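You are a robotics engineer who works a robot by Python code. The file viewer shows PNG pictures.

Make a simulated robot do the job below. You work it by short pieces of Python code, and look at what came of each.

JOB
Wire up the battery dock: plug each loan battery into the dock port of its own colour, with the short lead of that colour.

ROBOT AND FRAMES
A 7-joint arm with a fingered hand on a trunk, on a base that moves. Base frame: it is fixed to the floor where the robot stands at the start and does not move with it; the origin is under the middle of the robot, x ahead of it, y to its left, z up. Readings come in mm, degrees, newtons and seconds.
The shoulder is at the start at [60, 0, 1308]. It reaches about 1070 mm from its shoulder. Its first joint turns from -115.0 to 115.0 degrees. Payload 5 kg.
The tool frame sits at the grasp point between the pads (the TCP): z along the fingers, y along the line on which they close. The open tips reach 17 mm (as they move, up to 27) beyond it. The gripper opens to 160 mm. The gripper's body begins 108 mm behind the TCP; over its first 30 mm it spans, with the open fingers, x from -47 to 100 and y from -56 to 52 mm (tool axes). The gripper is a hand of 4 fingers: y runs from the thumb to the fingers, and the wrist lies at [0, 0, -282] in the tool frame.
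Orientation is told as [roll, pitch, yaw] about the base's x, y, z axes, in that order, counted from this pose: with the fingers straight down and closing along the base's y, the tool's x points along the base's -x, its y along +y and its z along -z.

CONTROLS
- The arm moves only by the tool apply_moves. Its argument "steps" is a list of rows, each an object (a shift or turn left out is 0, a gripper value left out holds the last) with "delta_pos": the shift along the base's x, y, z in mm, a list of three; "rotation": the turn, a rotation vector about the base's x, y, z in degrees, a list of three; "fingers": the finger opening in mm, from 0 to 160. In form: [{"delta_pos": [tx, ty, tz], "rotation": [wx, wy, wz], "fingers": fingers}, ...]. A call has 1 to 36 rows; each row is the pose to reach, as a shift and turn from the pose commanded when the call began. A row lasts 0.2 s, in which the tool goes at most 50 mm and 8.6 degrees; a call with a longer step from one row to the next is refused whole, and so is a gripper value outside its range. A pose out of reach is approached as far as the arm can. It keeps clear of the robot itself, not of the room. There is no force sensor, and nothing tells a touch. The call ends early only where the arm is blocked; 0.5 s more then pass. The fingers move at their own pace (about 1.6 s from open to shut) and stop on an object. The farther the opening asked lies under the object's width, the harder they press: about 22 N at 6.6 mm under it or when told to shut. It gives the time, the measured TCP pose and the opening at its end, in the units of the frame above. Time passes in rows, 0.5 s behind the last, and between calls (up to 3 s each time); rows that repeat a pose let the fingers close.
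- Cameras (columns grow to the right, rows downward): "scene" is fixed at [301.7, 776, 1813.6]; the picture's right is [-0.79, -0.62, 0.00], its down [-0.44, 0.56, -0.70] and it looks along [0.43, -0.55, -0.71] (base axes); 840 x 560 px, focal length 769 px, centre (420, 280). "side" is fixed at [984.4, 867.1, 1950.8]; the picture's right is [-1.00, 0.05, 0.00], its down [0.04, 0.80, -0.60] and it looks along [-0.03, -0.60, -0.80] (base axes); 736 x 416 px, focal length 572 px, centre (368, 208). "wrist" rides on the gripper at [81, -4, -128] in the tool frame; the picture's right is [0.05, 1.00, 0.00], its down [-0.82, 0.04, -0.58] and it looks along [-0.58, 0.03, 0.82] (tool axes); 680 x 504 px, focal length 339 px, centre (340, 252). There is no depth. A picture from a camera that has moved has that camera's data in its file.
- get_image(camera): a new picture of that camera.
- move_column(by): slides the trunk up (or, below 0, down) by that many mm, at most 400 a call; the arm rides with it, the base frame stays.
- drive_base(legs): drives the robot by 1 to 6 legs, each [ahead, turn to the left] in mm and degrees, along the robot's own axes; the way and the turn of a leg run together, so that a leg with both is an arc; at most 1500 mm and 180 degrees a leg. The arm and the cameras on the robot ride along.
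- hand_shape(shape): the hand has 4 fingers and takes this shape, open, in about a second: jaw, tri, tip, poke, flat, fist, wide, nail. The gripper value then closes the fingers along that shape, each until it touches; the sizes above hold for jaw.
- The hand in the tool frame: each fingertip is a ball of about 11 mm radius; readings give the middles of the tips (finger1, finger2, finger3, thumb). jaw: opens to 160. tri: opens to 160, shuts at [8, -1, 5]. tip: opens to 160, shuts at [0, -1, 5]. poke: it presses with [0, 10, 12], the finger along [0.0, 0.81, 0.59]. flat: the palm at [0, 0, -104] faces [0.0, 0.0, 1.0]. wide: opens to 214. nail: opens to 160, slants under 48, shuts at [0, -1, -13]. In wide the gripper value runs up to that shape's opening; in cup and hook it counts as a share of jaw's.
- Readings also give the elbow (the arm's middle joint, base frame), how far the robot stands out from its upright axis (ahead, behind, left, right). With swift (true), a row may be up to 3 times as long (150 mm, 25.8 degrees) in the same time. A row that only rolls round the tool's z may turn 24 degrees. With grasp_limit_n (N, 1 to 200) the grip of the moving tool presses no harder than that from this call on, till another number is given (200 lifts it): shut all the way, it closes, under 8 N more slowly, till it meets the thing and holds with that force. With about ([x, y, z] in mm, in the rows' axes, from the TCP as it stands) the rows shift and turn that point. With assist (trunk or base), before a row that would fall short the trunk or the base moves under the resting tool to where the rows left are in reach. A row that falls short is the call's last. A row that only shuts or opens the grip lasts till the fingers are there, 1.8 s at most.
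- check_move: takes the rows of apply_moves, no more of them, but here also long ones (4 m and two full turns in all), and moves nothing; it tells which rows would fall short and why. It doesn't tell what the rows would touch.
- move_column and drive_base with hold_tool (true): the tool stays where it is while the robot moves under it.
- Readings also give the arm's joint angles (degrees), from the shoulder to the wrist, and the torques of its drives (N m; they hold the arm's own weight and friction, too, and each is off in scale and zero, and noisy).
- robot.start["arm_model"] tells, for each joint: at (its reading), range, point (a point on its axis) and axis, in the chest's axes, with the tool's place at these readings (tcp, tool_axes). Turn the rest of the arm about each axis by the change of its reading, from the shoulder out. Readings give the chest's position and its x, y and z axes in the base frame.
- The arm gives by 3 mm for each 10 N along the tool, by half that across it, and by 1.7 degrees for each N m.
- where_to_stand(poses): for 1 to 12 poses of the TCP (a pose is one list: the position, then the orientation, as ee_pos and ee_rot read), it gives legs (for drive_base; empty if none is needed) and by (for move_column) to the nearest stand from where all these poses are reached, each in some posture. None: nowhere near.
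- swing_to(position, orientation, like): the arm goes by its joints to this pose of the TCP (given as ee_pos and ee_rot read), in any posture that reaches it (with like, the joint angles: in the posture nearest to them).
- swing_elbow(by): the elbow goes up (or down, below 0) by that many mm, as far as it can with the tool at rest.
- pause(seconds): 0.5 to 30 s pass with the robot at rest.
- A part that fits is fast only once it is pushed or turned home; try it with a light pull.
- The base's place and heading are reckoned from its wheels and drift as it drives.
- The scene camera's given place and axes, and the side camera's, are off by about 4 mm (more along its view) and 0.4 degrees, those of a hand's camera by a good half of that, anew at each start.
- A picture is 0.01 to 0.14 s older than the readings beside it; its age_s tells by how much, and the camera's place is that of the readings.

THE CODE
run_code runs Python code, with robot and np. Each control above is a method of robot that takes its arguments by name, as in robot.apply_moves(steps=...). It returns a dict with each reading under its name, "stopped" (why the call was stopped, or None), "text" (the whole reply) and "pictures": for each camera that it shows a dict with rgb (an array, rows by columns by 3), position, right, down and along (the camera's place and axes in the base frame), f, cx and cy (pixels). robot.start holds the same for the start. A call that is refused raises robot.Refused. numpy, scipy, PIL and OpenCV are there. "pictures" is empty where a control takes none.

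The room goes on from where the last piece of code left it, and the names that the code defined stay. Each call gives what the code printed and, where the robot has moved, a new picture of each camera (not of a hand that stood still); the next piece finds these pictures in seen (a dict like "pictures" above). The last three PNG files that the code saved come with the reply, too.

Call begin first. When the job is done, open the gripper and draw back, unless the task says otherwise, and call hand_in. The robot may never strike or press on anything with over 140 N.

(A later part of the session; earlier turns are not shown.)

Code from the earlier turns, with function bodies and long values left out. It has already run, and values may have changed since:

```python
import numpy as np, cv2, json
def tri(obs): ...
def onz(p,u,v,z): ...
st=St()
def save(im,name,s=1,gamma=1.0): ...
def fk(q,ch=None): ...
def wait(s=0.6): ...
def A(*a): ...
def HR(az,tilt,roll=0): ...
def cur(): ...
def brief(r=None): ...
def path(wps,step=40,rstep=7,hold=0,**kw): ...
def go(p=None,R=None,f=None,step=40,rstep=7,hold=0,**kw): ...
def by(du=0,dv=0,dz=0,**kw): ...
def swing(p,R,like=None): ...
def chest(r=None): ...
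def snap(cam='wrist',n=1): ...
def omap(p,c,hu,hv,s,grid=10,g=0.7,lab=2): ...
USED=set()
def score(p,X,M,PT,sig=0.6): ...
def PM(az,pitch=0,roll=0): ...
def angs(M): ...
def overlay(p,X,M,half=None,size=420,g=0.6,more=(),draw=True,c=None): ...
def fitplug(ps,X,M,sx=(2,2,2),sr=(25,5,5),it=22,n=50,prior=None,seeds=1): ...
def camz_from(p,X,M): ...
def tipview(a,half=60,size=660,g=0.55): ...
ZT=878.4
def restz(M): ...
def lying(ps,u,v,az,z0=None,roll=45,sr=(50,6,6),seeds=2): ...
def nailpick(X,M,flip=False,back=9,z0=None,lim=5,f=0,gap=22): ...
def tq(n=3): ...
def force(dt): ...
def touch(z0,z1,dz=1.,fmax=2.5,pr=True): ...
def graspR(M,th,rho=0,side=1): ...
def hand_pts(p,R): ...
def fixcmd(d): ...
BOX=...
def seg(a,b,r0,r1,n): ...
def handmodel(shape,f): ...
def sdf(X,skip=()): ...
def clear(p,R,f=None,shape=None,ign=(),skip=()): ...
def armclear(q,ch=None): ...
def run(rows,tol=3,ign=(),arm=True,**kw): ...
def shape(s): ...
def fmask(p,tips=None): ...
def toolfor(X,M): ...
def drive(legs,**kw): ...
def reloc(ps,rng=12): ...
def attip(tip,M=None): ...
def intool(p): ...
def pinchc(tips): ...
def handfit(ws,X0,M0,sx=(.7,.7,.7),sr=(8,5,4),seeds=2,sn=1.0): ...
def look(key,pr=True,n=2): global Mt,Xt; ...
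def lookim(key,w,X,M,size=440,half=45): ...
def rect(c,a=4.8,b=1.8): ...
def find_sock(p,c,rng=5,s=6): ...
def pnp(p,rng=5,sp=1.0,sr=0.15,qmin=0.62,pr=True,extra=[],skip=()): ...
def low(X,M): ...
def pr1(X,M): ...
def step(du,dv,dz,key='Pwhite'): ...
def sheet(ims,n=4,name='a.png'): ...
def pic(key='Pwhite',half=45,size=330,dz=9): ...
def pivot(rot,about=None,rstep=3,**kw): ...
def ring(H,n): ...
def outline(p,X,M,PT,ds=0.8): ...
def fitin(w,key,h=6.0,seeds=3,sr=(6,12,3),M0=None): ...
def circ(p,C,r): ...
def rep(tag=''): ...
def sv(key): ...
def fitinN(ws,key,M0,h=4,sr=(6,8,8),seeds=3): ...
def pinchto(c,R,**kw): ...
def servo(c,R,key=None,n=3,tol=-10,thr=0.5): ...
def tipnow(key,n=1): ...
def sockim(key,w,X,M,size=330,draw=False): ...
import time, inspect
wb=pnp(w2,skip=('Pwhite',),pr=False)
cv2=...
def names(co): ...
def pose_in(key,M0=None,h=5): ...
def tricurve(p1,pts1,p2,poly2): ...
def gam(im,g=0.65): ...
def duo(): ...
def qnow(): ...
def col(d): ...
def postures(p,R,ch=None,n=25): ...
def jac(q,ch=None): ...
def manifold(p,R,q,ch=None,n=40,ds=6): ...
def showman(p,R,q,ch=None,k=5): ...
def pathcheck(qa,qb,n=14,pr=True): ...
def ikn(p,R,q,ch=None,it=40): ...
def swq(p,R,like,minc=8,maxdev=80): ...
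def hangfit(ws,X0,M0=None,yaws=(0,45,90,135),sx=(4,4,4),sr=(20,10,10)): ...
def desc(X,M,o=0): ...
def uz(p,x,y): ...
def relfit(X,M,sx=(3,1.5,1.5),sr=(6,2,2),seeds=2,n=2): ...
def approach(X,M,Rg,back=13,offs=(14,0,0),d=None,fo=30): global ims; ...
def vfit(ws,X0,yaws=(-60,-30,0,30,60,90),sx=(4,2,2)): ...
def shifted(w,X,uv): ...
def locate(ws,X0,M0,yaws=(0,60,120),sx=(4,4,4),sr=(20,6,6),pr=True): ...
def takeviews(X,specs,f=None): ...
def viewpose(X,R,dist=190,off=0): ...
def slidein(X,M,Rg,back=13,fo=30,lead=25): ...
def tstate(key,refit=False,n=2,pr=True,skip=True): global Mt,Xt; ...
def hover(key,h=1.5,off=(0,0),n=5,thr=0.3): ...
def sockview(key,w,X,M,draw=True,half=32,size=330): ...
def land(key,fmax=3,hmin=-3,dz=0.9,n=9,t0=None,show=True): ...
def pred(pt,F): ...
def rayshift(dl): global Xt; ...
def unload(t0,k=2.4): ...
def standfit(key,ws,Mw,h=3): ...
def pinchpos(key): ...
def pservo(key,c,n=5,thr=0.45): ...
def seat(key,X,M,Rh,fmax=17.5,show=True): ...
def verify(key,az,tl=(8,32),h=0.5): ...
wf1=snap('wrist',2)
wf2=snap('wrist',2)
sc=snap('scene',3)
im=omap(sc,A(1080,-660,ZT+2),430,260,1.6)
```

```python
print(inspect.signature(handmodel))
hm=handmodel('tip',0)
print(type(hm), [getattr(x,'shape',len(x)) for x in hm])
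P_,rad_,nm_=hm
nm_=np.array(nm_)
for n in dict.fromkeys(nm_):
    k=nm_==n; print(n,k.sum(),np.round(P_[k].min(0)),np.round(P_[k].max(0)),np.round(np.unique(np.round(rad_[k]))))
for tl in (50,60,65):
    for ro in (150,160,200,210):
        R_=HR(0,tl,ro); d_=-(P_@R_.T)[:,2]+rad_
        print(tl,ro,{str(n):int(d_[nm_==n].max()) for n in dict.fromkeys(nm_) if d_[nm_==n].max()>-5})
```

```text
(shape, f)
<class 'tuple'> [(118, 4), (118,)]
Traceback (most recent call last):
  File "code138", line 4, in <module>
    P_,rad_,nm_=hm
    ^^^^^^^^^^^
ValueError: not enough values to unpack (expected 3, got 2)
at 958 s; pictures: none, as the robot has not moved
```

```python
P_,rad_,nm_=hm[0][:,:3],hm[0][:,3],np.array(hm[1])
for n in dict.fromkeys(nm_):
    k=nm_==n; print(n,k.sum(),np.round(P_[k].min(0)),np.round(P_[k].max(0)),np.round(np.unique(np.round(rad_[k]))))
for tl in (50,60,65):
    for ro in (150,160,200,210):
        R_=HR(0,tl,ro); d_=-(P_@R_.T)[:,2]+rad_
        print(tl,ro,{str(n):int(d_[nm_==n].max()) for n in dict.fromkeys(nm_) if d_[nm_==n].max()>-5})
```

```text
f2 15 [   0.   13. -112.] [ 0. 53.  6.] [10. 11. 12. 13. 14.]
f2nail 2 [-5. 12. 21.] [ 5. 12. 21.] [1.]
th 15 [   0.  -54. -115.] [  0. -15.   4.] [12. 13. 14. 15. 16.]
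thnail 2 [ -5. -14.  20.] [  5. -14.  20.] [1.]
f1 15 [  30.   30. -112.] [ 30. 124. -15.] [10. 11. 12. 13. 14.]
f1nail 2 [ 25. 137. -11.] [ 35. 137. -11.] [1.]
f1s 15 [  30.   30. -112.] [30. 95.  4.] [10. 11. 12. 13. 14.]
f1snail 2 [ 25. 104.  13.] [ 35. 104.  13.] [1.]
f3 15 [ -30.   30. -112.] [-30. 124. -15.] [10. 11. 12. 13. 14.]
f3nail 2 [-35. 137. -11.] [-25. 137. -11.] [1.]
f3s 15 [ -30.   30. -112.] [-30.  95.   4.] [10. 11. 12. 13. 14.]
f3snail 2 [-35. 104.  13.] [-25. 104.  13.] [1.]
body 9 [ -50.  -22. -155.] [  18.   22. -135.] [18. 33.]
neck 3 [   0.    0. -230.] [   0.    0. -175.] [40. 44. 48.]
wrist 1 [   0.    0. -275.] [   0.    0. -275.] [62.]
cam 3 [  50.   -4. -140.] [  84.   -4. -131.] [13. 16. 20.]
50 150 {'f2': 9, 'f2nail': 13, 'th': 21, 'thnail': 23, 'f3s': -3}
50 160 {'f2': 11, 'f2nail': 15, 'th': 19, 'thnail': 21, 'f3s': 9, 'f3snail': 7}
50 200 {'f2': 17, 'f2nail': 21, 'th': 11, 'thnail': 13, 'f1': 12, 'f1nail': 11, 'f1s': 16, 'f1snail': 18, 'f3': 55, 'f3nail': 55, 'f3s': 59, 'f3snail': 61}
50 210 {'f2': 19, 'f2nail': 22, 'th': 9, 'thnail': 11, 'f1': 28, 'f1nail': 29, 'f1s': 29, 'f1snail': 32, 'f3': 68, 'f3nail': 69, 'f3s': 69, 'f3snail': 72}
60 150 {'f2': 7, 'f2nail': 10, 'th': 21, 'thnail': 21}
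60 160 {'f2': 9, 'f2nail': 12, 'th': 19, 'thnail': 19, 'f3s': 8, 'f3snail': 5}
60 200 {'f2': 17, 'f2nail': 18, 'th': 10, 'thnail': 11, 'f1': 15, 'f1nail': 15, 'f1s': 16, 'f1snail': 17, 'f3': 64, 'f3nail': 64, 'f3s': 65, 'f3snail': 66}
60 210 {'f2': 20, 'f2nail': 20, 'th': 8, 'thnail': 8, 'f1': 34, 'f1nail': 36, 'f1s': 31, 'f1snail': 33, 'f3': 79, 'f3nail': 81, 'f3s': 76, 'f3snail': 78}
65 150 {'f2': 7, 'f2nail': 8, 'th': 21, 'thnail': 20, 'body': 0}
65 160 {'f2': 9, 'f2nail': 10, 'th': 19, 'thnail': 18, 'f3s': 8, 'f3snail': 4, 'body': -1}
65 200 {'f2': 17, 'f2nail': 17, 'th': 9, 'thnail': 9, 'f1': 17, 'f1nail': 17, 'f1s': 16, 'f1snail': 17, 'f3': 68, 'f3nail': 68, 'f3s': 67, 'f3snail': 68, 'body': -1}
65 210 {'f2': 22, 'f2nail': 19, 'th': 7, 'thnail': 7, 'f1': 37, 'f1nail': 38, 'f1s': 31, 'f1snail': 33, 'f3': 84, 'f3nail': 85, 'f3s': 78, 'f3snail': 81, 'body': 0}
at 958 s; pictures: none, as the robot has not moved
```

```python
def basepos():
    c_,M_=chest(); return c_[:2],np.degrees(np.arctan2(M_[1,0],M_[0,0]))
def goto(u,v,h):
    b,h0=basepos(); d=A(u,v)-b; a=np.degrees(np.arctan2(d[1],d[0])); L=np.linalg.norm(d)
    wrap=lambda x:(x+180)%360-180
    if abs(wrap(a-h0))>100: a=wrap(a+180); L=-L
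    legs=[[0,float(wrap(a-h0))],[float(L),0],[0,float(wrap(h-a))]]
    legs=[l for l in legs if abs(l[0])>3 or abs(l[1])>0.7]
    print('legs',np.round(legs)); drive(legs)
    swing(*cur(),like=qnow()); print(basepos())
def relocate(n=1):
    ws=[snap('wrist',2)]
    reloc(ws); swing(*cur(),like=qnow()); brief()
pinchto(A(580,-150,1100),HR(0,0)); pinchto(A(590,40,1170),HR(0,0),f=60); brief()
goto(462,-122,-35)
brief()
```

```text
t 961.0 at [ 590.6   40.3 1175.9] err [ 0.6 -0.2  0.6] rerr [-0.4  0.1  0.1] gap 59.8 q [ -4   7  15 129 -17  52 -83] elb [ 305.  -62. 1709.] 
legs [[  0.  -8.]
 [301.   0.]
 [  0. -26.]]
base [ 465. -120.] -35.0 
(array([ 463.3 , -122.95]), np.float64(-35.120729299281685))
t 965.7 at [ 882.6 -269.7 1173.9] err [ 1.4 -0.1 -0.7] rerr [ 0. -0.  0.] gap 59.8 q [ -4   7  15 129 -16  52 -83] elb [ 588. -191. 1709.]
at 966 s; pictures: scene, wrist, side
```

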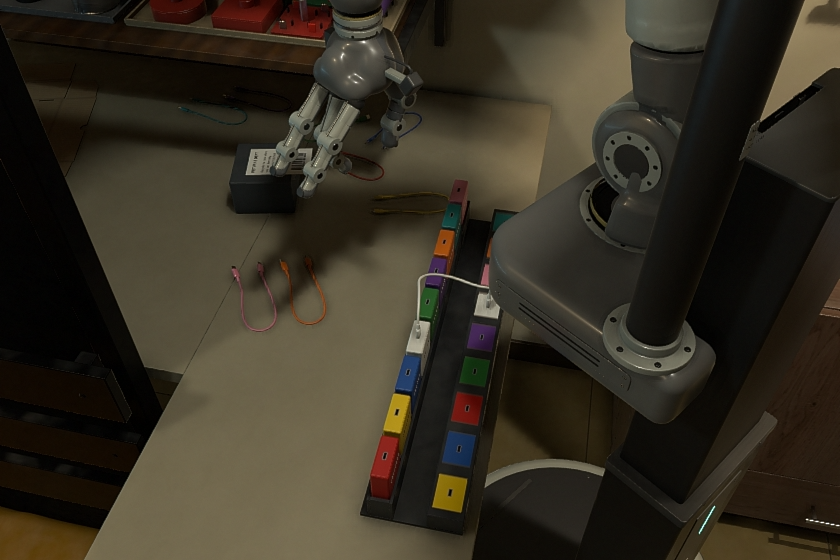

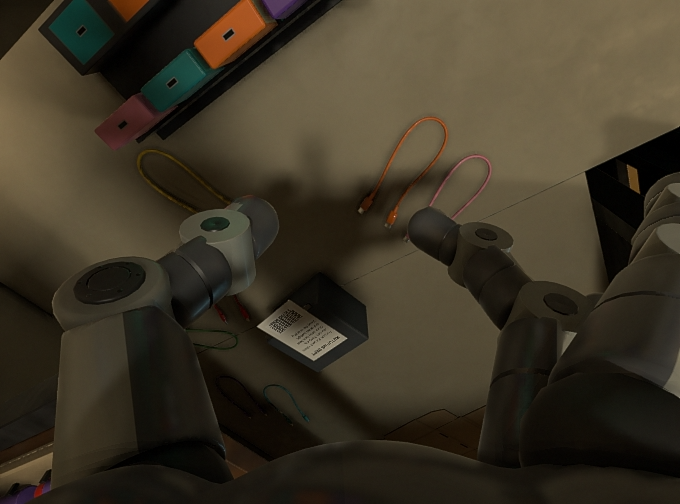

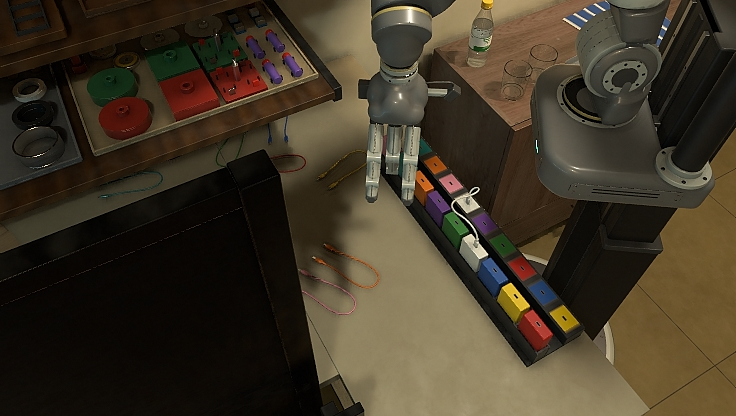

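```python
go(A(790,-250,1130),HR(-10,0),hold=2); wa=snap('wrist',2)
go(A(790,-150,1130),HR(0,0),hold=2); wb=snap('wrist',2)
reloc([wa,wb]); swing(*cur(),like=qnow()); brief(); print(basepos())
def lowpt(R_,f=4):
    hm=handmodel('tip',f); k=np.isin(np.array(hm[1]),['th','thnail','f2','f2nail']); P=hm[0][k]
    Wp=P[:,:3]@R_.T; d_=-Wp[:,2]+P[:,3]; i=np.argmax(d_)
    return A(Wp[i,0],Wp[i,1],-d_[i])
def hookpose(u,v,R_,h=0.5): return A(u,v,ZT+h)-lowpt(R_)
ch=chest()
for nm,u,v,az,tl in [('teal',1297,-708,-15,60),('purple',1218,-768,-25,60),('green',1110,-685,-30,58),('red',968,-586,-60,55),('blue',935,-770,-60,55),('exit',950,-400,-75,50)]:
    R_=HR(az,tl,160); p_=hookpose(u,v,R_)
    print(nm,np.round(p_),clear(p_,R_,4,ign=('table','table2')))
    q,e=ikn(p_,R_,[25,85,80,60,-80,30,100])
    if e>0.01: print('  no ik',np.round(q),e); continue
    for qq in manifold(p_,R_,q,ds=7,n=25)[::6]: print('  ',np.round(qq).astype(int),'elb',np.round(fk(qq)[2][3]),armclear(qq))
```

```text
EXTRA [('out of reach, approached as far as the arm can', 'row 1 (row 1: joint 4 at its end (1 is at the shoulder); short by 12.0 mm and 1.0 degrees)')]
Traceback (most recent call last):
  File "code141", line 2, in <module>
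    go(A(790,-150,1130),HR(0,0),hold=2); wb=snap('wrist',2)
    ~~^^^^^^^^^^^^^^^^^^^^^^^^^^^^^^^^^
RuntimeError: short
at 968 s; pictures: scene, wrist, side
```

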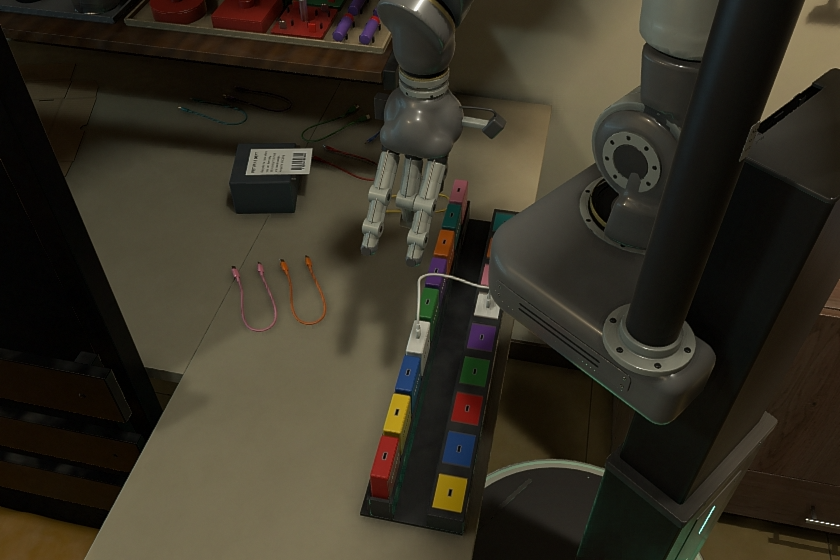

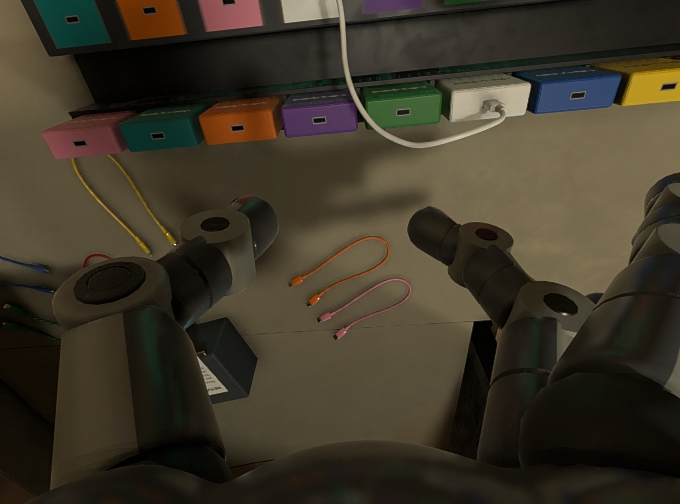

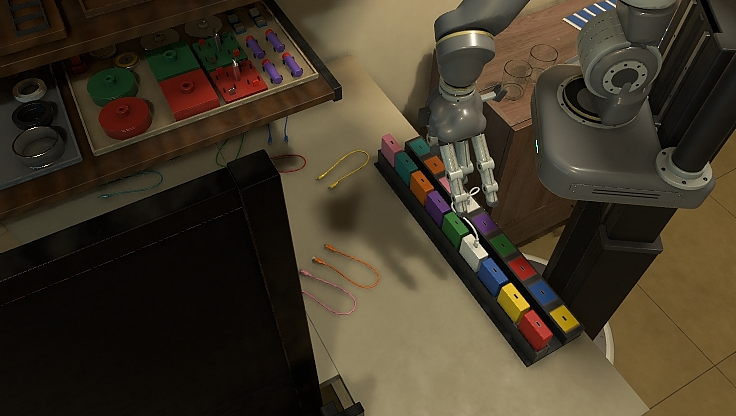

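```python
wait(0.5); wb=snap('wrist',2)
reloc([wa,wb]); swing(*cur(),like=qnow()); brief(); print(basepos())
def lowpt(R_,f=4):
    hm=handmodel('tip',f); k=np.isin(np.array(hm[1]),['th','thnail','f2','f2nail']); P=hm[0][k]
    Wp=P[:,:3]@R_.T; d_=-Wp[:,2]+P[:,3]; i=np.argmax(d_)
    return A(Wp[i,0],Wp[i,1],-d_[i])
def hookpose(u,v,R_,h=0.5): return A(u,v,ZT+h)-lowpt(R_)
ch=chest()
for nm,u,v,az,tl in [('teal',1297,-708,-15,60),('purple',1218,-768,-25,60),('green',1110,-685,-30,58),('red',968,-586,-60,55),('blue',935,-770,-60,55),('exit',950,-400,-75,50)]:
    R_=HR(az,tl,160); p_=hookpose(u,v,R_)
    print(nm,np.round(p_),clear(p_,R_,4,ign=('table','table2')))
    q,e=ikn(p_,R_,[25,85,80,60,-80,30,100])
    if e>0.01: print('  no ik',np.round(q),e); continue
    for qq in manifold(p_,R_,q,ds=7,n=25)[::6]: print('  ',np.round(qq).astype(int),'elb',np.round(fk(qq)[2][3]),armclear(qq))
```

```text
pnp [-0.06  0.03 -0.02 -0.   -0.01 -0.  ] n 8 good 8 med 0.01
pnp [-0.06  0.02 -0.01 -0.   -0.01 -0.  ] n 7 good 7 med 0.02
reloc yaw -0.23 shift [-4.33 -1.75 -0.65]
t 968.8 at [ 784.7 -231.6 1129.9] err [-0.3  0.4  0.1] rerr [ 0.1 -0.  -0. ] gap 59.8 q [  -3    0   17  147  -10   40 -108] elb [ 545. -165. 1717.] 
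(array([ 459.78, -121.87]), np.float64(-35.358603992831874))
teal [1281. -716.  899.] (0.5, 'thnail', 'table2')
   [ 13 115 117  12 -70  27  -3] elb [ 773. -401. 1183.] (-29.2, 12, 'shelf')
purple [1201. -773.  899.] (-7.8, 'f3nail', 'wall')
   [ -5  99 -50  43 -21 -42 154] elb [ 821. -371. 1242.] (-59.4, 13, 'shelf')
   [  4  93 -20  43 -40 -34 135] elb [ 797. -412. 1276.] (-50.8, 14, 'shelf')
   [ 15  91   9  43 -59 -23 117] elb [ 757. -452. 1282.] (-47.3, 14, 'shelf')
   [ 26  96  37  43 -77 -10 100] elb [ 713. -480. 1260.] (-26.2, 14, 'shelf')
   [  32  102   57   43 -104   -1  101] elb [ 686. -488. 1230.] (-9.7, 14, 'shelf')
   [  32  102   59   43 -135    0  130] elb [ 684. -488. 1228.] (-8.6, 14, 'shelf')
green [1093. -689.  899.] (0.5, 'thnail', 'table')
  no ik [  62.  121.   83.   86. -163.   37.  108.] 0.1208156407626155
red [ 952. -582.  900.] (0.5, 'thnail', 'table')
  no ik [  41.   78.   40.  119. -163.   84.  171.] 0.5364052200779512
blue [ 919. -766.  900.] (0.5, 'thnail', 'table')
  no ik [  57.   84.   46.  100. -163.   58.  171.] 0.4027273899748023
exit [ 936. -394.  900.] (0.5, 'thnail', 'table')
  no ik [  21.   85.   48.  123. -163.  118.  171.] 0.3950720814637511
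at 969 s; pictures: scene, wrist, side
```

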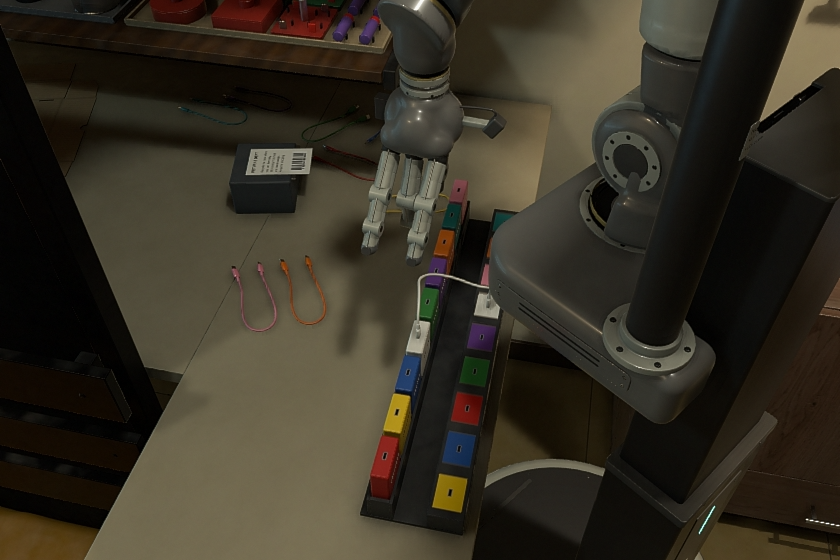

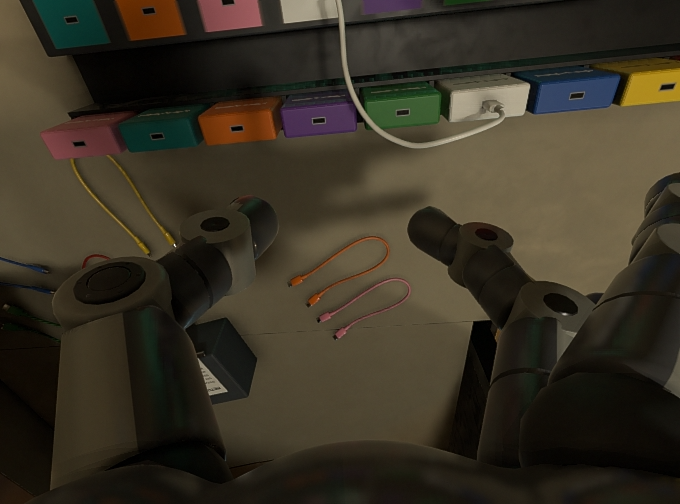

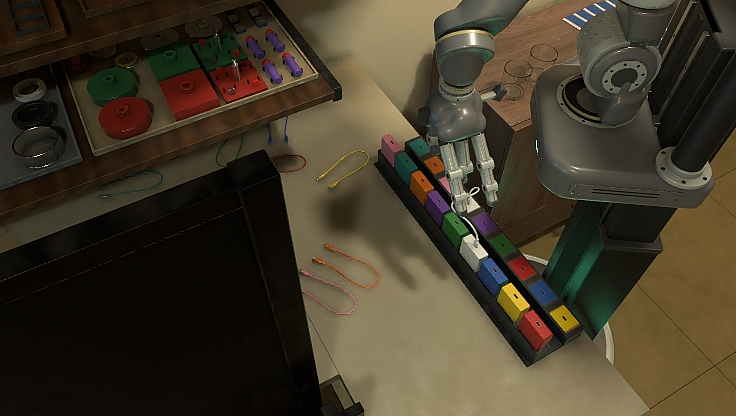

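```python
sd=snap('side'); sc=snap('scene')
for uv in [(537,95),(541,175),(560,188),(700,195)]: print(uv,np.round(onz(sd,*uv,1230)))
print('under',tri([(sd,548,196),(sc,510,308)]), tri([(sd,690,208),(sc,665,422)]))
ch=chest(); chL=(ch[0]+A(0,0,-140),ch[1])
def best(p_,R_,ch,seeds=([20,100,70,50,-70,30,-10],[20,100,70,50,-70,30,120],[40,90,70,90,-100,50,60],[0,60,0,90,0,50,60],[40,90,70,90,80,-50,-100]),k=5,pr=True):
    out=[]
    for s in seeds:
        q,e=ikn(p_,R_,s,ch)
        if e>0.005 or any(np.abs(m-q).max(1).min()<10 for m in out): continue
        out.append(manifold(p_,R_,q,ch,ds=7,n=25))
    for m in out:
        if pr:
            for qq in m[::k]: print('  ',np.round(qq).astype(int),'elb',np.round(fk(qq,ch)[2][3]),armclear(qq,ch))
            print('   -')
    return out
for nm,u,v,az,tl,ro in [('teal',1297,-708,-15,62,160),('purple',1218,-765,-28,62,145),('green',1110,-685,-20,58,160),('mid',1000,-600,-20,45,160),('blue',935,-765,-35,45,150),('exit',1000,-350,-20,40,160)]:
    R_=HR(az,tl,ro); p_=hookpose(u,v,R_)
    print(nm,np.round(p_),clear(p_,R_,4,ign=('table','table2')),clear(p_,R_,4,ign=('table','table2','wall')))
    best(p_,R_,chL,k=7)
```

```text
(537, 95) [ 604. -216. 1230.]
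(541, 175) [ 724.  -60. 1230.]
(560, 188) [ 715.  -23. 1230.]
(700, 195) [ 529.   99. 1230.]
under (array([ 646.86,  -84.18, 1098.72]), [0.23, 0.23]) (array([ 467.55,   77.67, 1134.87]), [2.58, 2.58])
teal [1292. -722.  898.] (0.5, 'th', 'table2') (0.5, 'th', 'table2')
   [ 12  81  12  43  78  23 -45] elb [ 779. -435. 1211.] (-38.7, 12, 'shelf')
   [ 20  85  37  43  43  13 -29] elb [ 747. -464. 1192.] (-27.6, 13, 'shelf')
   [24 89 50 43  5 11 -2] elb [ 732. -475. 1174.] (-15.7, 13, 'shelf')
   [ 27  93  62  43 -34  12  25] elb [ 720. -481. 1154.] (-3.4, 13, 'shelf')
   [ 29  99  81  43 -74  18  43] elb [ 709. -483. 1121.] (16.6, 13, 'shelf')
   [  28  111  110   43 -109   31   43] elb [ 707. -468. 1067.] (23.7, 8, 'bats')
   [  20  120  144   43 -136   44   31] elb [ 727. -432. 1023.] (-23.6, 8, 'bats')
   -
   [  26   91   59   43  163  -11 -157] elb [ 724. -479. 1161.] (-7.4, 13, 'shelf')
   [  28   97   74   43  125  -16 -133] elb [ 712. -483. 1133.] (9.7, 13, 'shelf')
   [  29  108  103   43   92  -28 -122] elb [ 705. -473. 1078.] (34.2, 8, 'bats')
   [  21  119  141   43   69  -43 -126] elb [ 724. -436. 1026.] (-19.5, 8, 'bats')
   -
purple [1212. -776.  901.] (-7.4, 'f3nail', 'wall') (-7.4, 'f3nail', 'wall')
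   [-19  97 -77  60 -11 -55 165] elb [ 866. -299. 1135.] (2.9, 13, 'shelf')
   [-11  81 -45  60 -29 -43 140] elb [ 849. -343. 1221.] (-45.2, 13, 'shelf')
   [  4  73 -13  60 -42 -29 114] elb [ 798. -406. 1265.] (-52.0, 13, 'shelf')
   [ 19  74  17  60 -45 -16  82] elb [ 738. -462. 1262.] (-39.9, 14, 'shelf')
   [ 28  78  35  60 -26  -9  43] elb [ 702. -490. 1241.] (-22.0, 14, 'shelf')
   [32 81 45 60  3 -8  5] elb [ 683. -502. 1223.] (-10.6, 14, 'shelf')
   [ 35  85  54  60  32 -10 -33] elb [ 667. -512. 1201.] (1.5, 14, 'shelf')
   [ 40  94  72  60  54 -18 -70] elb [ 642. -520. 1150.] (23.0, 15, 'shelf')
   -
   [  34   83   50   60 -163    9  157] elb [ 673. -508. 1211.] (-3.6, 14, 'shelf')
   [  38   89   63   60 -139   13  117] elb [ 653. -518. 1176.] (13.8, 14, 'shelf')
   [  42  103   88   60 -136   26   81] elb [ 631. -514. 1100.] (40.2, 15, 'shelf')
   [  38  120  119   60 -148   40   53] elb [ 643. -477. 1015.] (14.8, 11, 'bats')
   -
   [ 28  77  34  60 -28 -10  46] elb [ 704. -489. 1242.] (-23.2, 14, 'shelf')
   [32 81 44 60  0 -8  8] elb [ 685. -502. 1224.] (-11.5, 14, 'shelf')
   [ 35  85  53  60  30  -9 -30] elb [ 668. -511. 1203.] (0.2, 14, 'shelf')
   [ 40  93  70  60  53 -16 -67] elb [ 644. -520. 1157.] (20.7, 15, 'shelf')
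   [ 41 111 100  60  57 -32 -95] elb [ 631. -502. 1061.] (53.0, 15, 'shelf')
   [  31  127  137   60   48  -47 -115] elb [ 663. -447.  983.] (-21.6, 11, 'bats')
   -
green [1094. -692.  899.] (0.5, 'thnail', 'table') (0.5, 'thnail', 'table')
   [-25  81 -61  92 -12 -78 161] elb [ 880. -262. 1234.] (-32.5, 14, 'shelf')
   [ -9  64 -35  92 -29 -61 136] elb [ 824. -337. 1329.] (-19.6, 15, 'shelf')
   [ 12  57  -5  92 -40 -43 112] elb [ 740. -415. 1366.] (2.4, 16, 'shelf')
   [ 34  60  24  92 -41 -27  84] elb [ 651. -481. 1351.] (21.5, 16, 'shelf')
   [ 47  68  43  92 -25 -16  47] elb [ 587. -519. 1309.] (34.5, 17, 'shelf')
   [ 53  74  53  92   3 -14   9] elb [ 553. -534. 1272.] (40.0, 17, 'shelf')
   [ 57  81  62  92  32 -16 -28] elb [ 525. -543. 1229.] (45.7, 17, 'shelf')
   [ 63  96  77  92  56 -27 -62] elb [ 492. -542. 1142.] (51.0, 18, 'shelf')
   -
   [  57   80   60   92 -161   15  151] elb [ 530. -542. 1238.] (44.6, 17, 'shelf')
   [  62   92   73   92 -140   24  112] elb [ 499. -545. 1166.] (51.1, 18, 'shelf')
   [  65  113   92   92 -140   43   78] elb [ 486. -516. 1042.] (51.1, 18, 'shelf')
   [  58  134  117   92 -152   62   52] elb [ 528. -448.  934.] (8.4, 12, 'bar')
   -
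mid [ 989. -609.  901.] (0.5, 'thnail', 'table') (0.5, 'thnail', 'table')
   [-34  74 -66 114 -23 -84 163] elb [ 884. -199. 1282.] (15.7, 15, 'shelf')
   [-20  55 -44 114 -39 -61 139] elb [ 820. -274. 1391.] (27.6, 15, 'shelf')
   [  4  44 -16 114 -46 -41 118] elb [ 733. -352. 1441.] (43.4, 17, 'shelf')
   [ 28  44  13 114 -43 -25  92] elb [ 647. -418. 1443.] (48.0, 18, 'shelf')
   [ 45  49  32 114 -23 -16  58] elb [ 584. -461. 1421.] (48.0, 18, 'shelf')
   [ 53  54  43 114   6 -14  21] elb [ 545. -485. 1396.] (48.0, 18, 'shelf')
   [ 60  60  52 114  36 -17 -14] elb [ 507. -506. 1362.] (47.9, 18, 'shelf')
   [ 69  75  67 114  62 -31 -46] elb [ 448. -531. 1276.] (47.9, 18, 'shelf')
   -
   [  58   58   49  114 -161   15  170] elb [ 521. -498. 1376.] (48.1, 18, 'shelf')
   [  66   68   61  114 -138   24  132] elb [ 472. -522. 1317.] (48.1, 18, 'shelf')
   [  74   89   77  114 -135   45   99] elb [ 416. -534. 1188.] (48.0, 18, 'shelf')
   [  76  114   93  114 -147   70   73] elb [ 415. -499. 1032.] (14.2, 8, 'bottle')
   -
   [ 45  49  33 114 -22 -16  56] elb [ 582. -462. 1420.] (48.0, 18, 'shelf')
   [ 53  54  43 114   7 -14  20] elb [ 544. -485. 1395.] (48.0, 18, 'shelf')
   [ 60  61  53 114  38 -17 -16] elb [ 505. -507. 1360.] (47.9, 18, 'shelf')
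   [ 70  76  67 114  63 -32 -47] elb [ 445. -532. 1271.] (48.0, 18, 'shelf')
   [ 76 104  86 114  72 -60 -64] elb [ 407. -520. 1096.] (26.8, 8, 'bottle')
   [ 72 134 108 114  71 -89 -76] elb [ 458. -442.  931.] (48.0, 18, 'shelf')
   [  51  153  140  114   67 -108  -85] elb [ 548. -357.  859.] (-14.7, 12, 'bar')
   -
blue [ 924. -770.  903.] (-0.2, 'f3nail', 'wall') (-0.2, 'f3nail', 'wall')
   [-18  77 -66  99 -29 -75 161] elb [ 860. -307. 1261.] (15.8, 12, 'shelf')
   [ -4  59 -42  99 -46 -53 139] elb [ 790. -361. 1364.] (51.2, 12, 'shelf')
   [ 18  50 -13  99 -57 -33 118] elb [ 693. -418. 1411.] (84.0, 17, 'shelf')
   [ 40  50  16  99 -55 -15  92] elb [ 600. -465. 1409.] (84.7, 18, 'shelf')
   [ 50  54  30  99 -30  -8  55] elb [ 553. -486. 1392.] (84.7, 18, 'shelf')
   [55 56 35 99  2 -7 19] elb [ 532. -495. 1381.] (84.7, 18, 'shelf')
   [ 58  58  41  99  34  -8 -17] elb [ 512. -502. 1368.] (84.7, 18, 'shelf')
   [ 66  65  52  99  64 -16 -51] elb [ 470. -517. 1331.] (84.7, 18, 'shelf')
   -
   [  57   58   39   99 -157    7  168] elb [ 518. -500. 1372.] (84.8, 18, 'shelf')
   [  63   62   48   99 -129   13  131] elb [ 485. -512. 1346.] (84.8, 18, 'shelf')
   [  74   78   68   99 -123   32   98] elb [ 419. -529. 1254.] (84.8, 18, 'shelf')
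   [  79  102   88   99 -136   56   73] elb [ 390. -519. 1111.] (27.5, 8, 'bottle')
   [  75  124  109   99 -155   79   49] elb [ 430. -476.  982.] (38.8, 8, 'bottle')
   -
   [ 53  55  33  99 -15  -7  38] elb [ 542. -491. 1387.] (84.7, 18, 'shelf')
   [56 57 38 99 17 -7  2] elb [ 523. -498. 1376.] (84.7, 18, 'shelf')
   [ 61  60  45  99  49 -10 -33] elb [ 497. -508. 1357.] (84.7, 18, 'shelf')
   [ 71  74  63  99  72 -26 -63] elb [ 433. -527. 1282.] (84.7, 18, 'shelf')
   [ 79 100  87  99  74 -55 -77] elb [ 390. -520. 1119.] (33.5, 8, 'bottle')
   [ 73 128 113  99  69 -82 -87] elb [ 442. -466.  965.] (54.1, 8, 'bottle')
   -
exit [ 990. -359.  902.] (0.5, 'thnail', 'table') (0.5, 'thnail', 'table')
   [-75  71 -69 139 -22 -71 170] elb [ 817.   51. 1304.] (96.4, 18, 'bats')
   [-60  48 -52 139 -23 -51 139] elb [ 798.  -56. 1429.] (96.4, 18, 'bats')
   [-38  36 -28 139 -13 -40 109] elb [ 762. -163. 1485.] (96.4, 18, 'bats')
   [-12  32  -1 139   3 -35  82] elb [ 727. -250. 1498.] (96.4, 18, 'bats')
   [ 13  35  25 139  21 -36  55] elb [ 687. -331. 1488.] (96.4, 18, 'bats')
   [ 35  45  49 139  41 -44  27] elb [ 635. -424. 1443.] (96.5, 18, 'bats')
   [ 52  68  67 139  57 -62   2] elb [ 564. -518. 1321.] (96.5, 18, 'bats')
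   [ 61 100  81 139  66 -88 -16] elb [ 508. -539. 1119.] (90.1, 16, 'bats')
   -
   [  43   53   57  139 -158   50  170] elb [ 607. -466. 1404.] (96.4, 18, 'bats')
   [  55   77   72  139 -157   69  138] elb [ 543. -537. 1265.] (96.4, 18, 'bats')
   -
at 969 s; pictures: none, as the robot has not moved
```

```python
BOX['archW']=(672,805,-275,-108,917,1040)
wb=pnp(snap('wrist',2))
save(omap(wb,A(990,-330,ZT+2),200,230,2.2,grid=20,lab=2),'a.png')
```

```text
pnp [ 0.75  0.29 -1.23  0.   -0.23 -0.01] n 8 good 8 med 0.02
at 969 s; pictures: a.png
```

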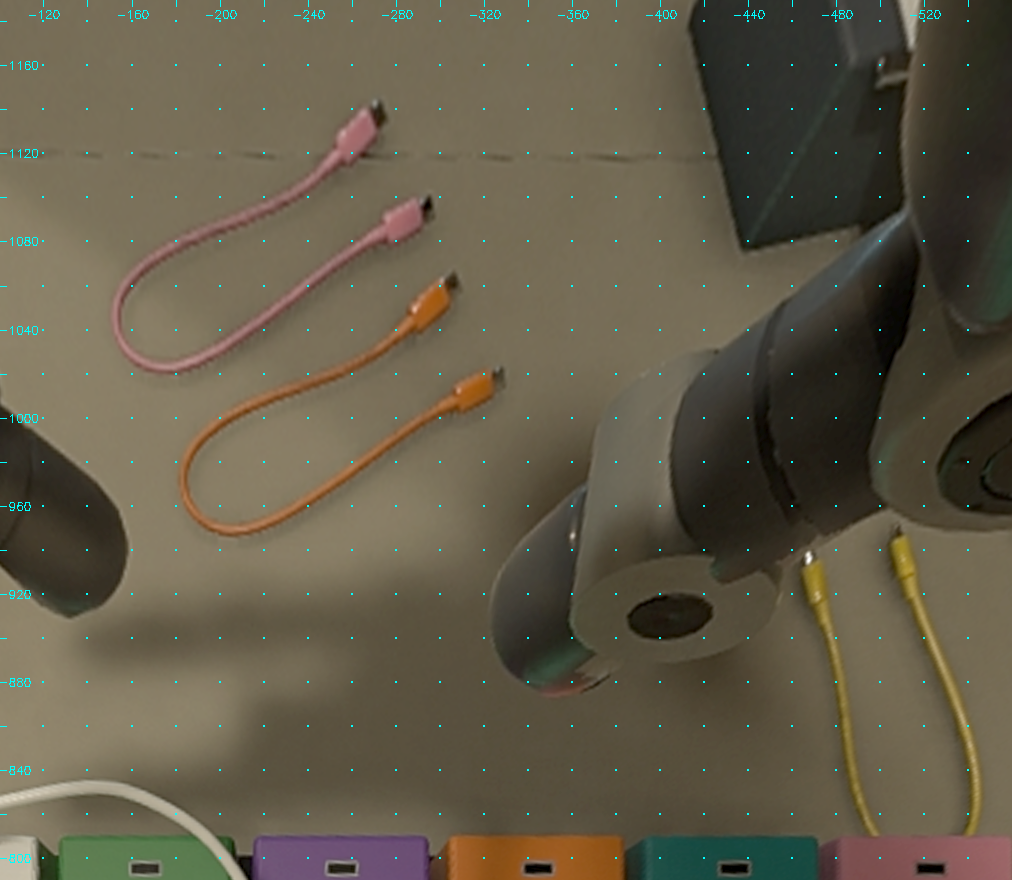

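```python
def touchdown(u,v,R_,f=4,h0=4,mv=None):
    mv=mv or (lambda p,R:go(p,R,tol=-10,hold=1))
    mv(hookpose(u,v,R_,h0),R_); t0=tq(3)
    h=h0
    for i in range(10):
        h-=1.2; mv(hookpose(u,v,R_,h),R_); F=force(tq(3)-t0)
        if F[2]>1.8: break
    print('touch at h %.1f F'%h,np.round(F,1))
    return h+F[2]/2.5
def dragv(pts,R_,step=20):
    u,v=pts[0]
    go(hookpose(u,v,R_,50),R_,f=4,hold=2)
    h=touchdown(u,v,R_)
    path([(hookpose(a,b,R_,h+0.2),R_) for a,b in pts],step=step,tol=-10,hold=1)
    d_=np.array(pts[-1],float)-np.array(pts[-2],float); d_=d_/np.linalg.norm(d_)*8
    by(-d_[0],-d_[1],1,tol=-10); by(0,0,60,tol=-10)
go(A(900,-230,1100),HR(5,0),f=4)
dragv([(1052,-185),(1030,-120),(1025,225)],HR(8,0))
brief()
```

```text
touch at h -2.0 F [-0.1 -0.3  2.1]
t 989.0 at [1020.9  204.9  959.7] err [-0.9 -0.  -0.8] rerr [-0.1 -0.1  0. ] gap 3.5 q [-64  56  10  84 -25  48 -67] elb [ 807.   15. 1511.]
at 989 s; pictures: scene, wrist, side
```

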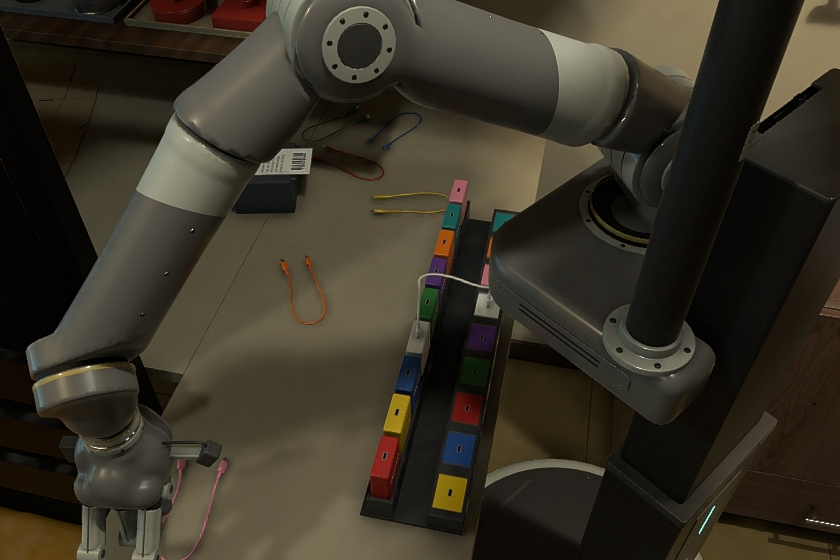

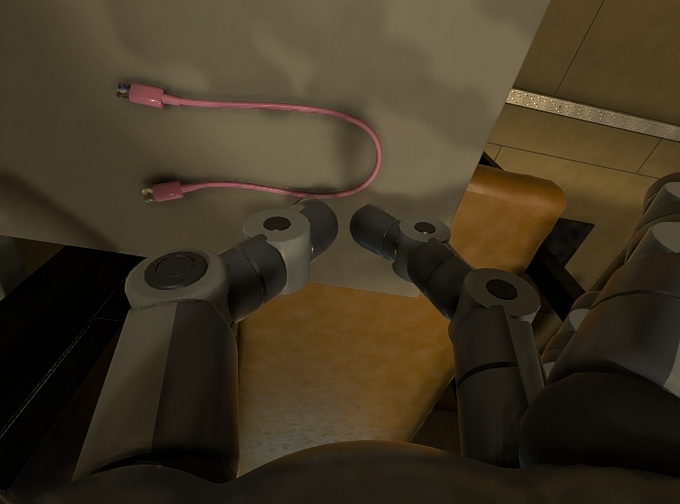

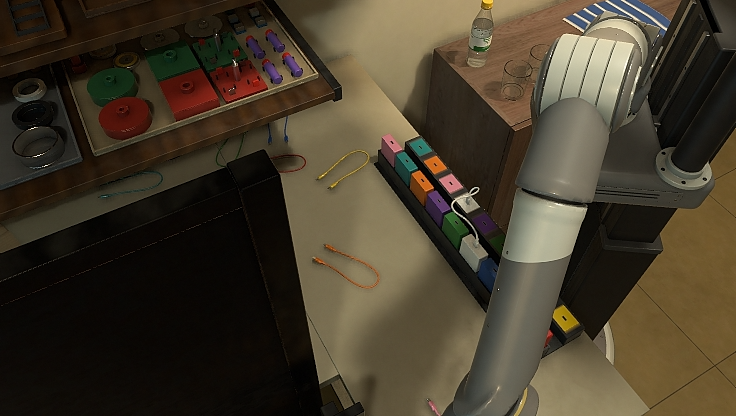

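```python
go(hookpose(977,-213,HR(8,0),80),HR(8,0))
dragv([(977,-213),(950,-140),(940,225)],HR(8,0))
go(A(960,-100,1080),HR(-60,0)); go(A(960,-200,1080),HR(-175,0)); brief()
col(-140)
print(chest())
```

```text
touch at h -2.0 F [-0.1 -0.1  2. ]
t 1015.8 at [ 960.2 -198.8 1079.5] err [ 0.2  1.2 -0.5] rerr [ 0.1  0.  -0.2] gap 3.1 q [-66  32 -42 121  22  46  39] elb [ 719.  -65. 1644.] 
t 1019.2 at [ 960.3 -200.  1080.6] err [0.3 0.  0.6] rerr [ 0.1 -0.1  0. ] gap 3.1 q [-77  17 -53 115  -1  65  47] elb [ 631.  -91. 1553.] 
(array([ 460.18, -123.31, 1188.58]), array([[ 0.82,  0.58,  0.  ],
       [-0.58,  0.82, -0.  ],
       [-0.  ,  0.  ,  1.  ]]))
at 1019 s; pictures: scene, wrist, side
```

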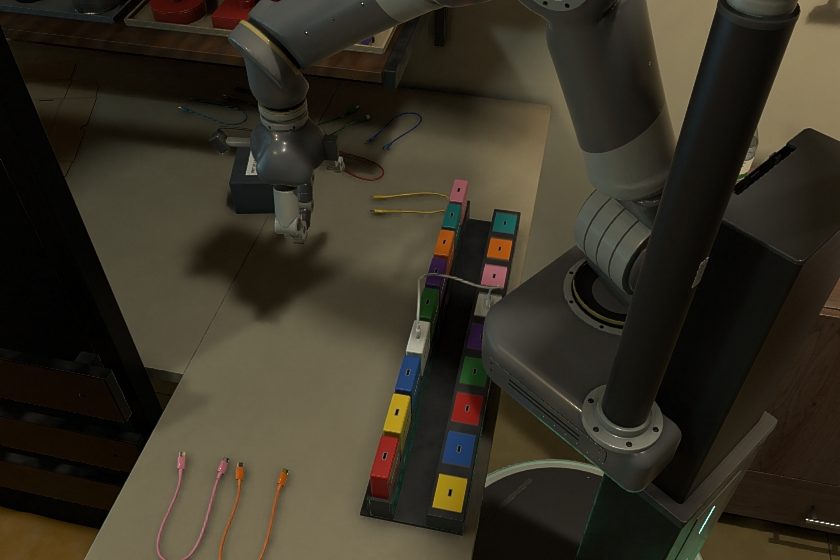

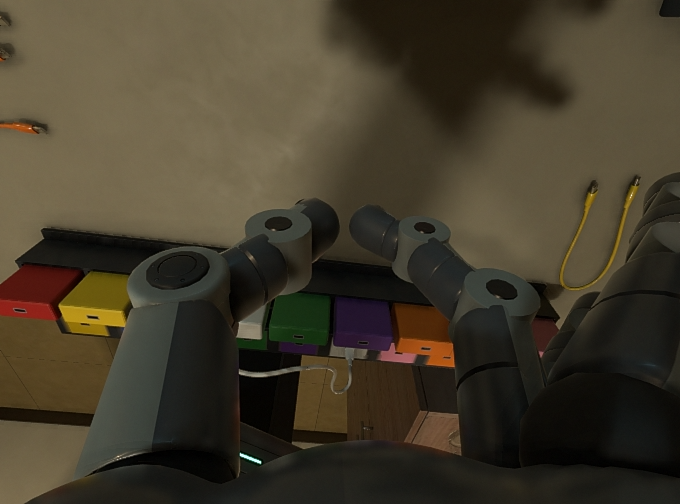

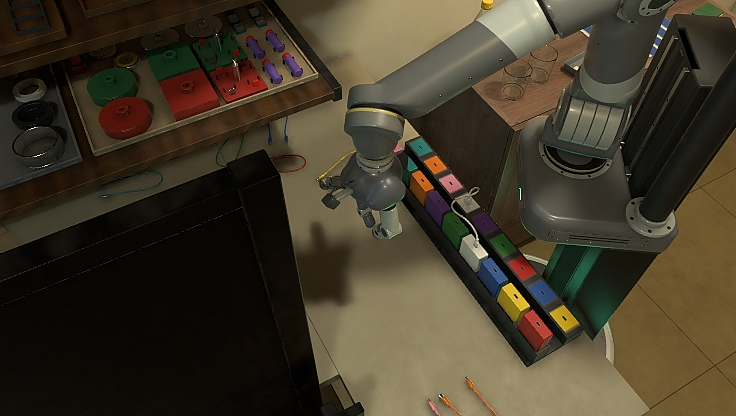

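```python
Ry=HR(0,12,178)
pts=[(838,-512),(850,-470),(875,-400),(905,-300),(905,-200),(900,-100),(900,25)]
for u,v in pts: 
    p_=hookpose(u,v,Ry,3); print((u,v),clear(p_,Ry,4,ign=('table',)))
go(A(900,-330,1020),Ry); brief()
go(hookpose(850,-480,Ry,70),Ry); go(hookpose(838,-512,Ry,30),Ry,hold=1); brief()
```

```text
(838, -512) (3.0, 'f2nail', 'table')
(850, -470) (3.0, 'f2nail', 'table')
(875, -400) (3.0, 'f2nail', 'table')
(905, -300) (3.0, 'f2nail', 'table')
(905, -200) (1.7, 'body', 'archW')
(900, -100) (3.0, 'f2nail', 'table')
(900, 25) (3.0, 'f2nail', 'table')
t 1020.6 at [ 898.8 -330.1 1019.7] err [-1.2 -0.1 -0.3] rerr [0.  0.1 0.1] gap 3.1 q [-58  11 -53 132  18  39  27] elb [ 615. -145. 1562.] 
t 1022.8 at [ 838.1 -500.7  929.2] err [-0.1 -0.4 -1.7] rerr [-0.1  0.1  0.1] gap 3.1 q [-17  31 -38 124  44  41 -20] elb [ 718. -254. 1506.]
at 1023 s; pictures: scene, wrist, side
```

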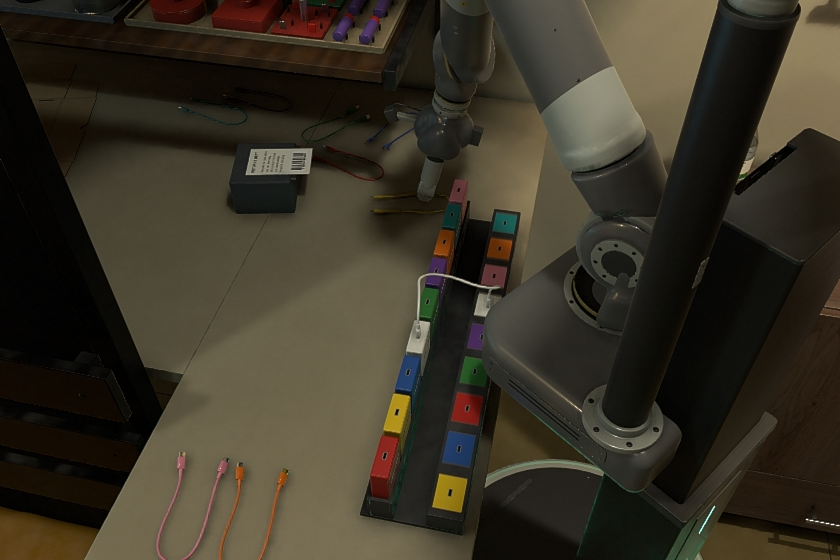

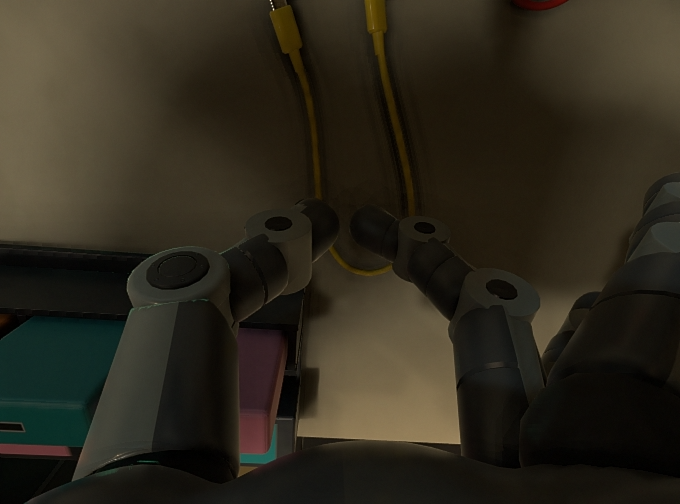

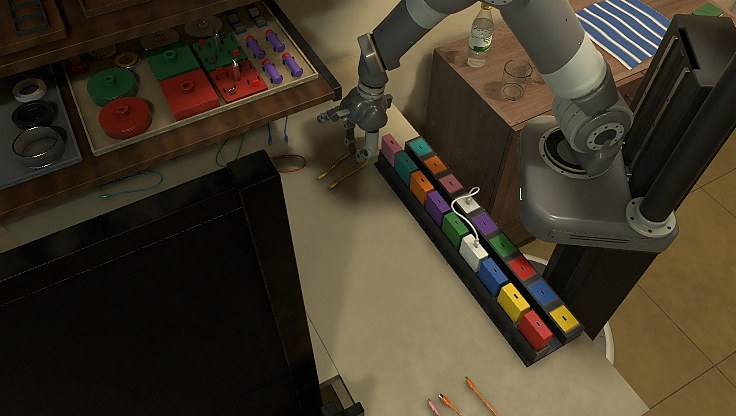

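```python
def hookpose(u,v,R_,h=0.5):
    lp=lowpt(R_); ft=R_@A(0,-1,16)
    steep=-R_[2,2]>0.85
    return A(u,v,ZT+h)-(A(ft[0],ft[1],lp[2]) if steep else lp)
go(hookpose(822,-517,Ry,20),Ry,hold=1)
h=touchdown(822,-517,Ry)
ims=[]
for u,v in [(835,-465),(865,-400),(905,-310)]:
    go(hookpose(u,v,Ry,h+0.2),Ry,step=15,tol=-10); w=snap('wrist'); ims.append(gam(cv2.resize(w['rgb'],None,fx=0.65,fy=0.65),0.55))
sheet(ims,3,'a.png')
```

```text
touch at h -2.0 F [-0.2  0.7  5.3]
at 1039 s; pictures: scene, wrist, side, a.png
```

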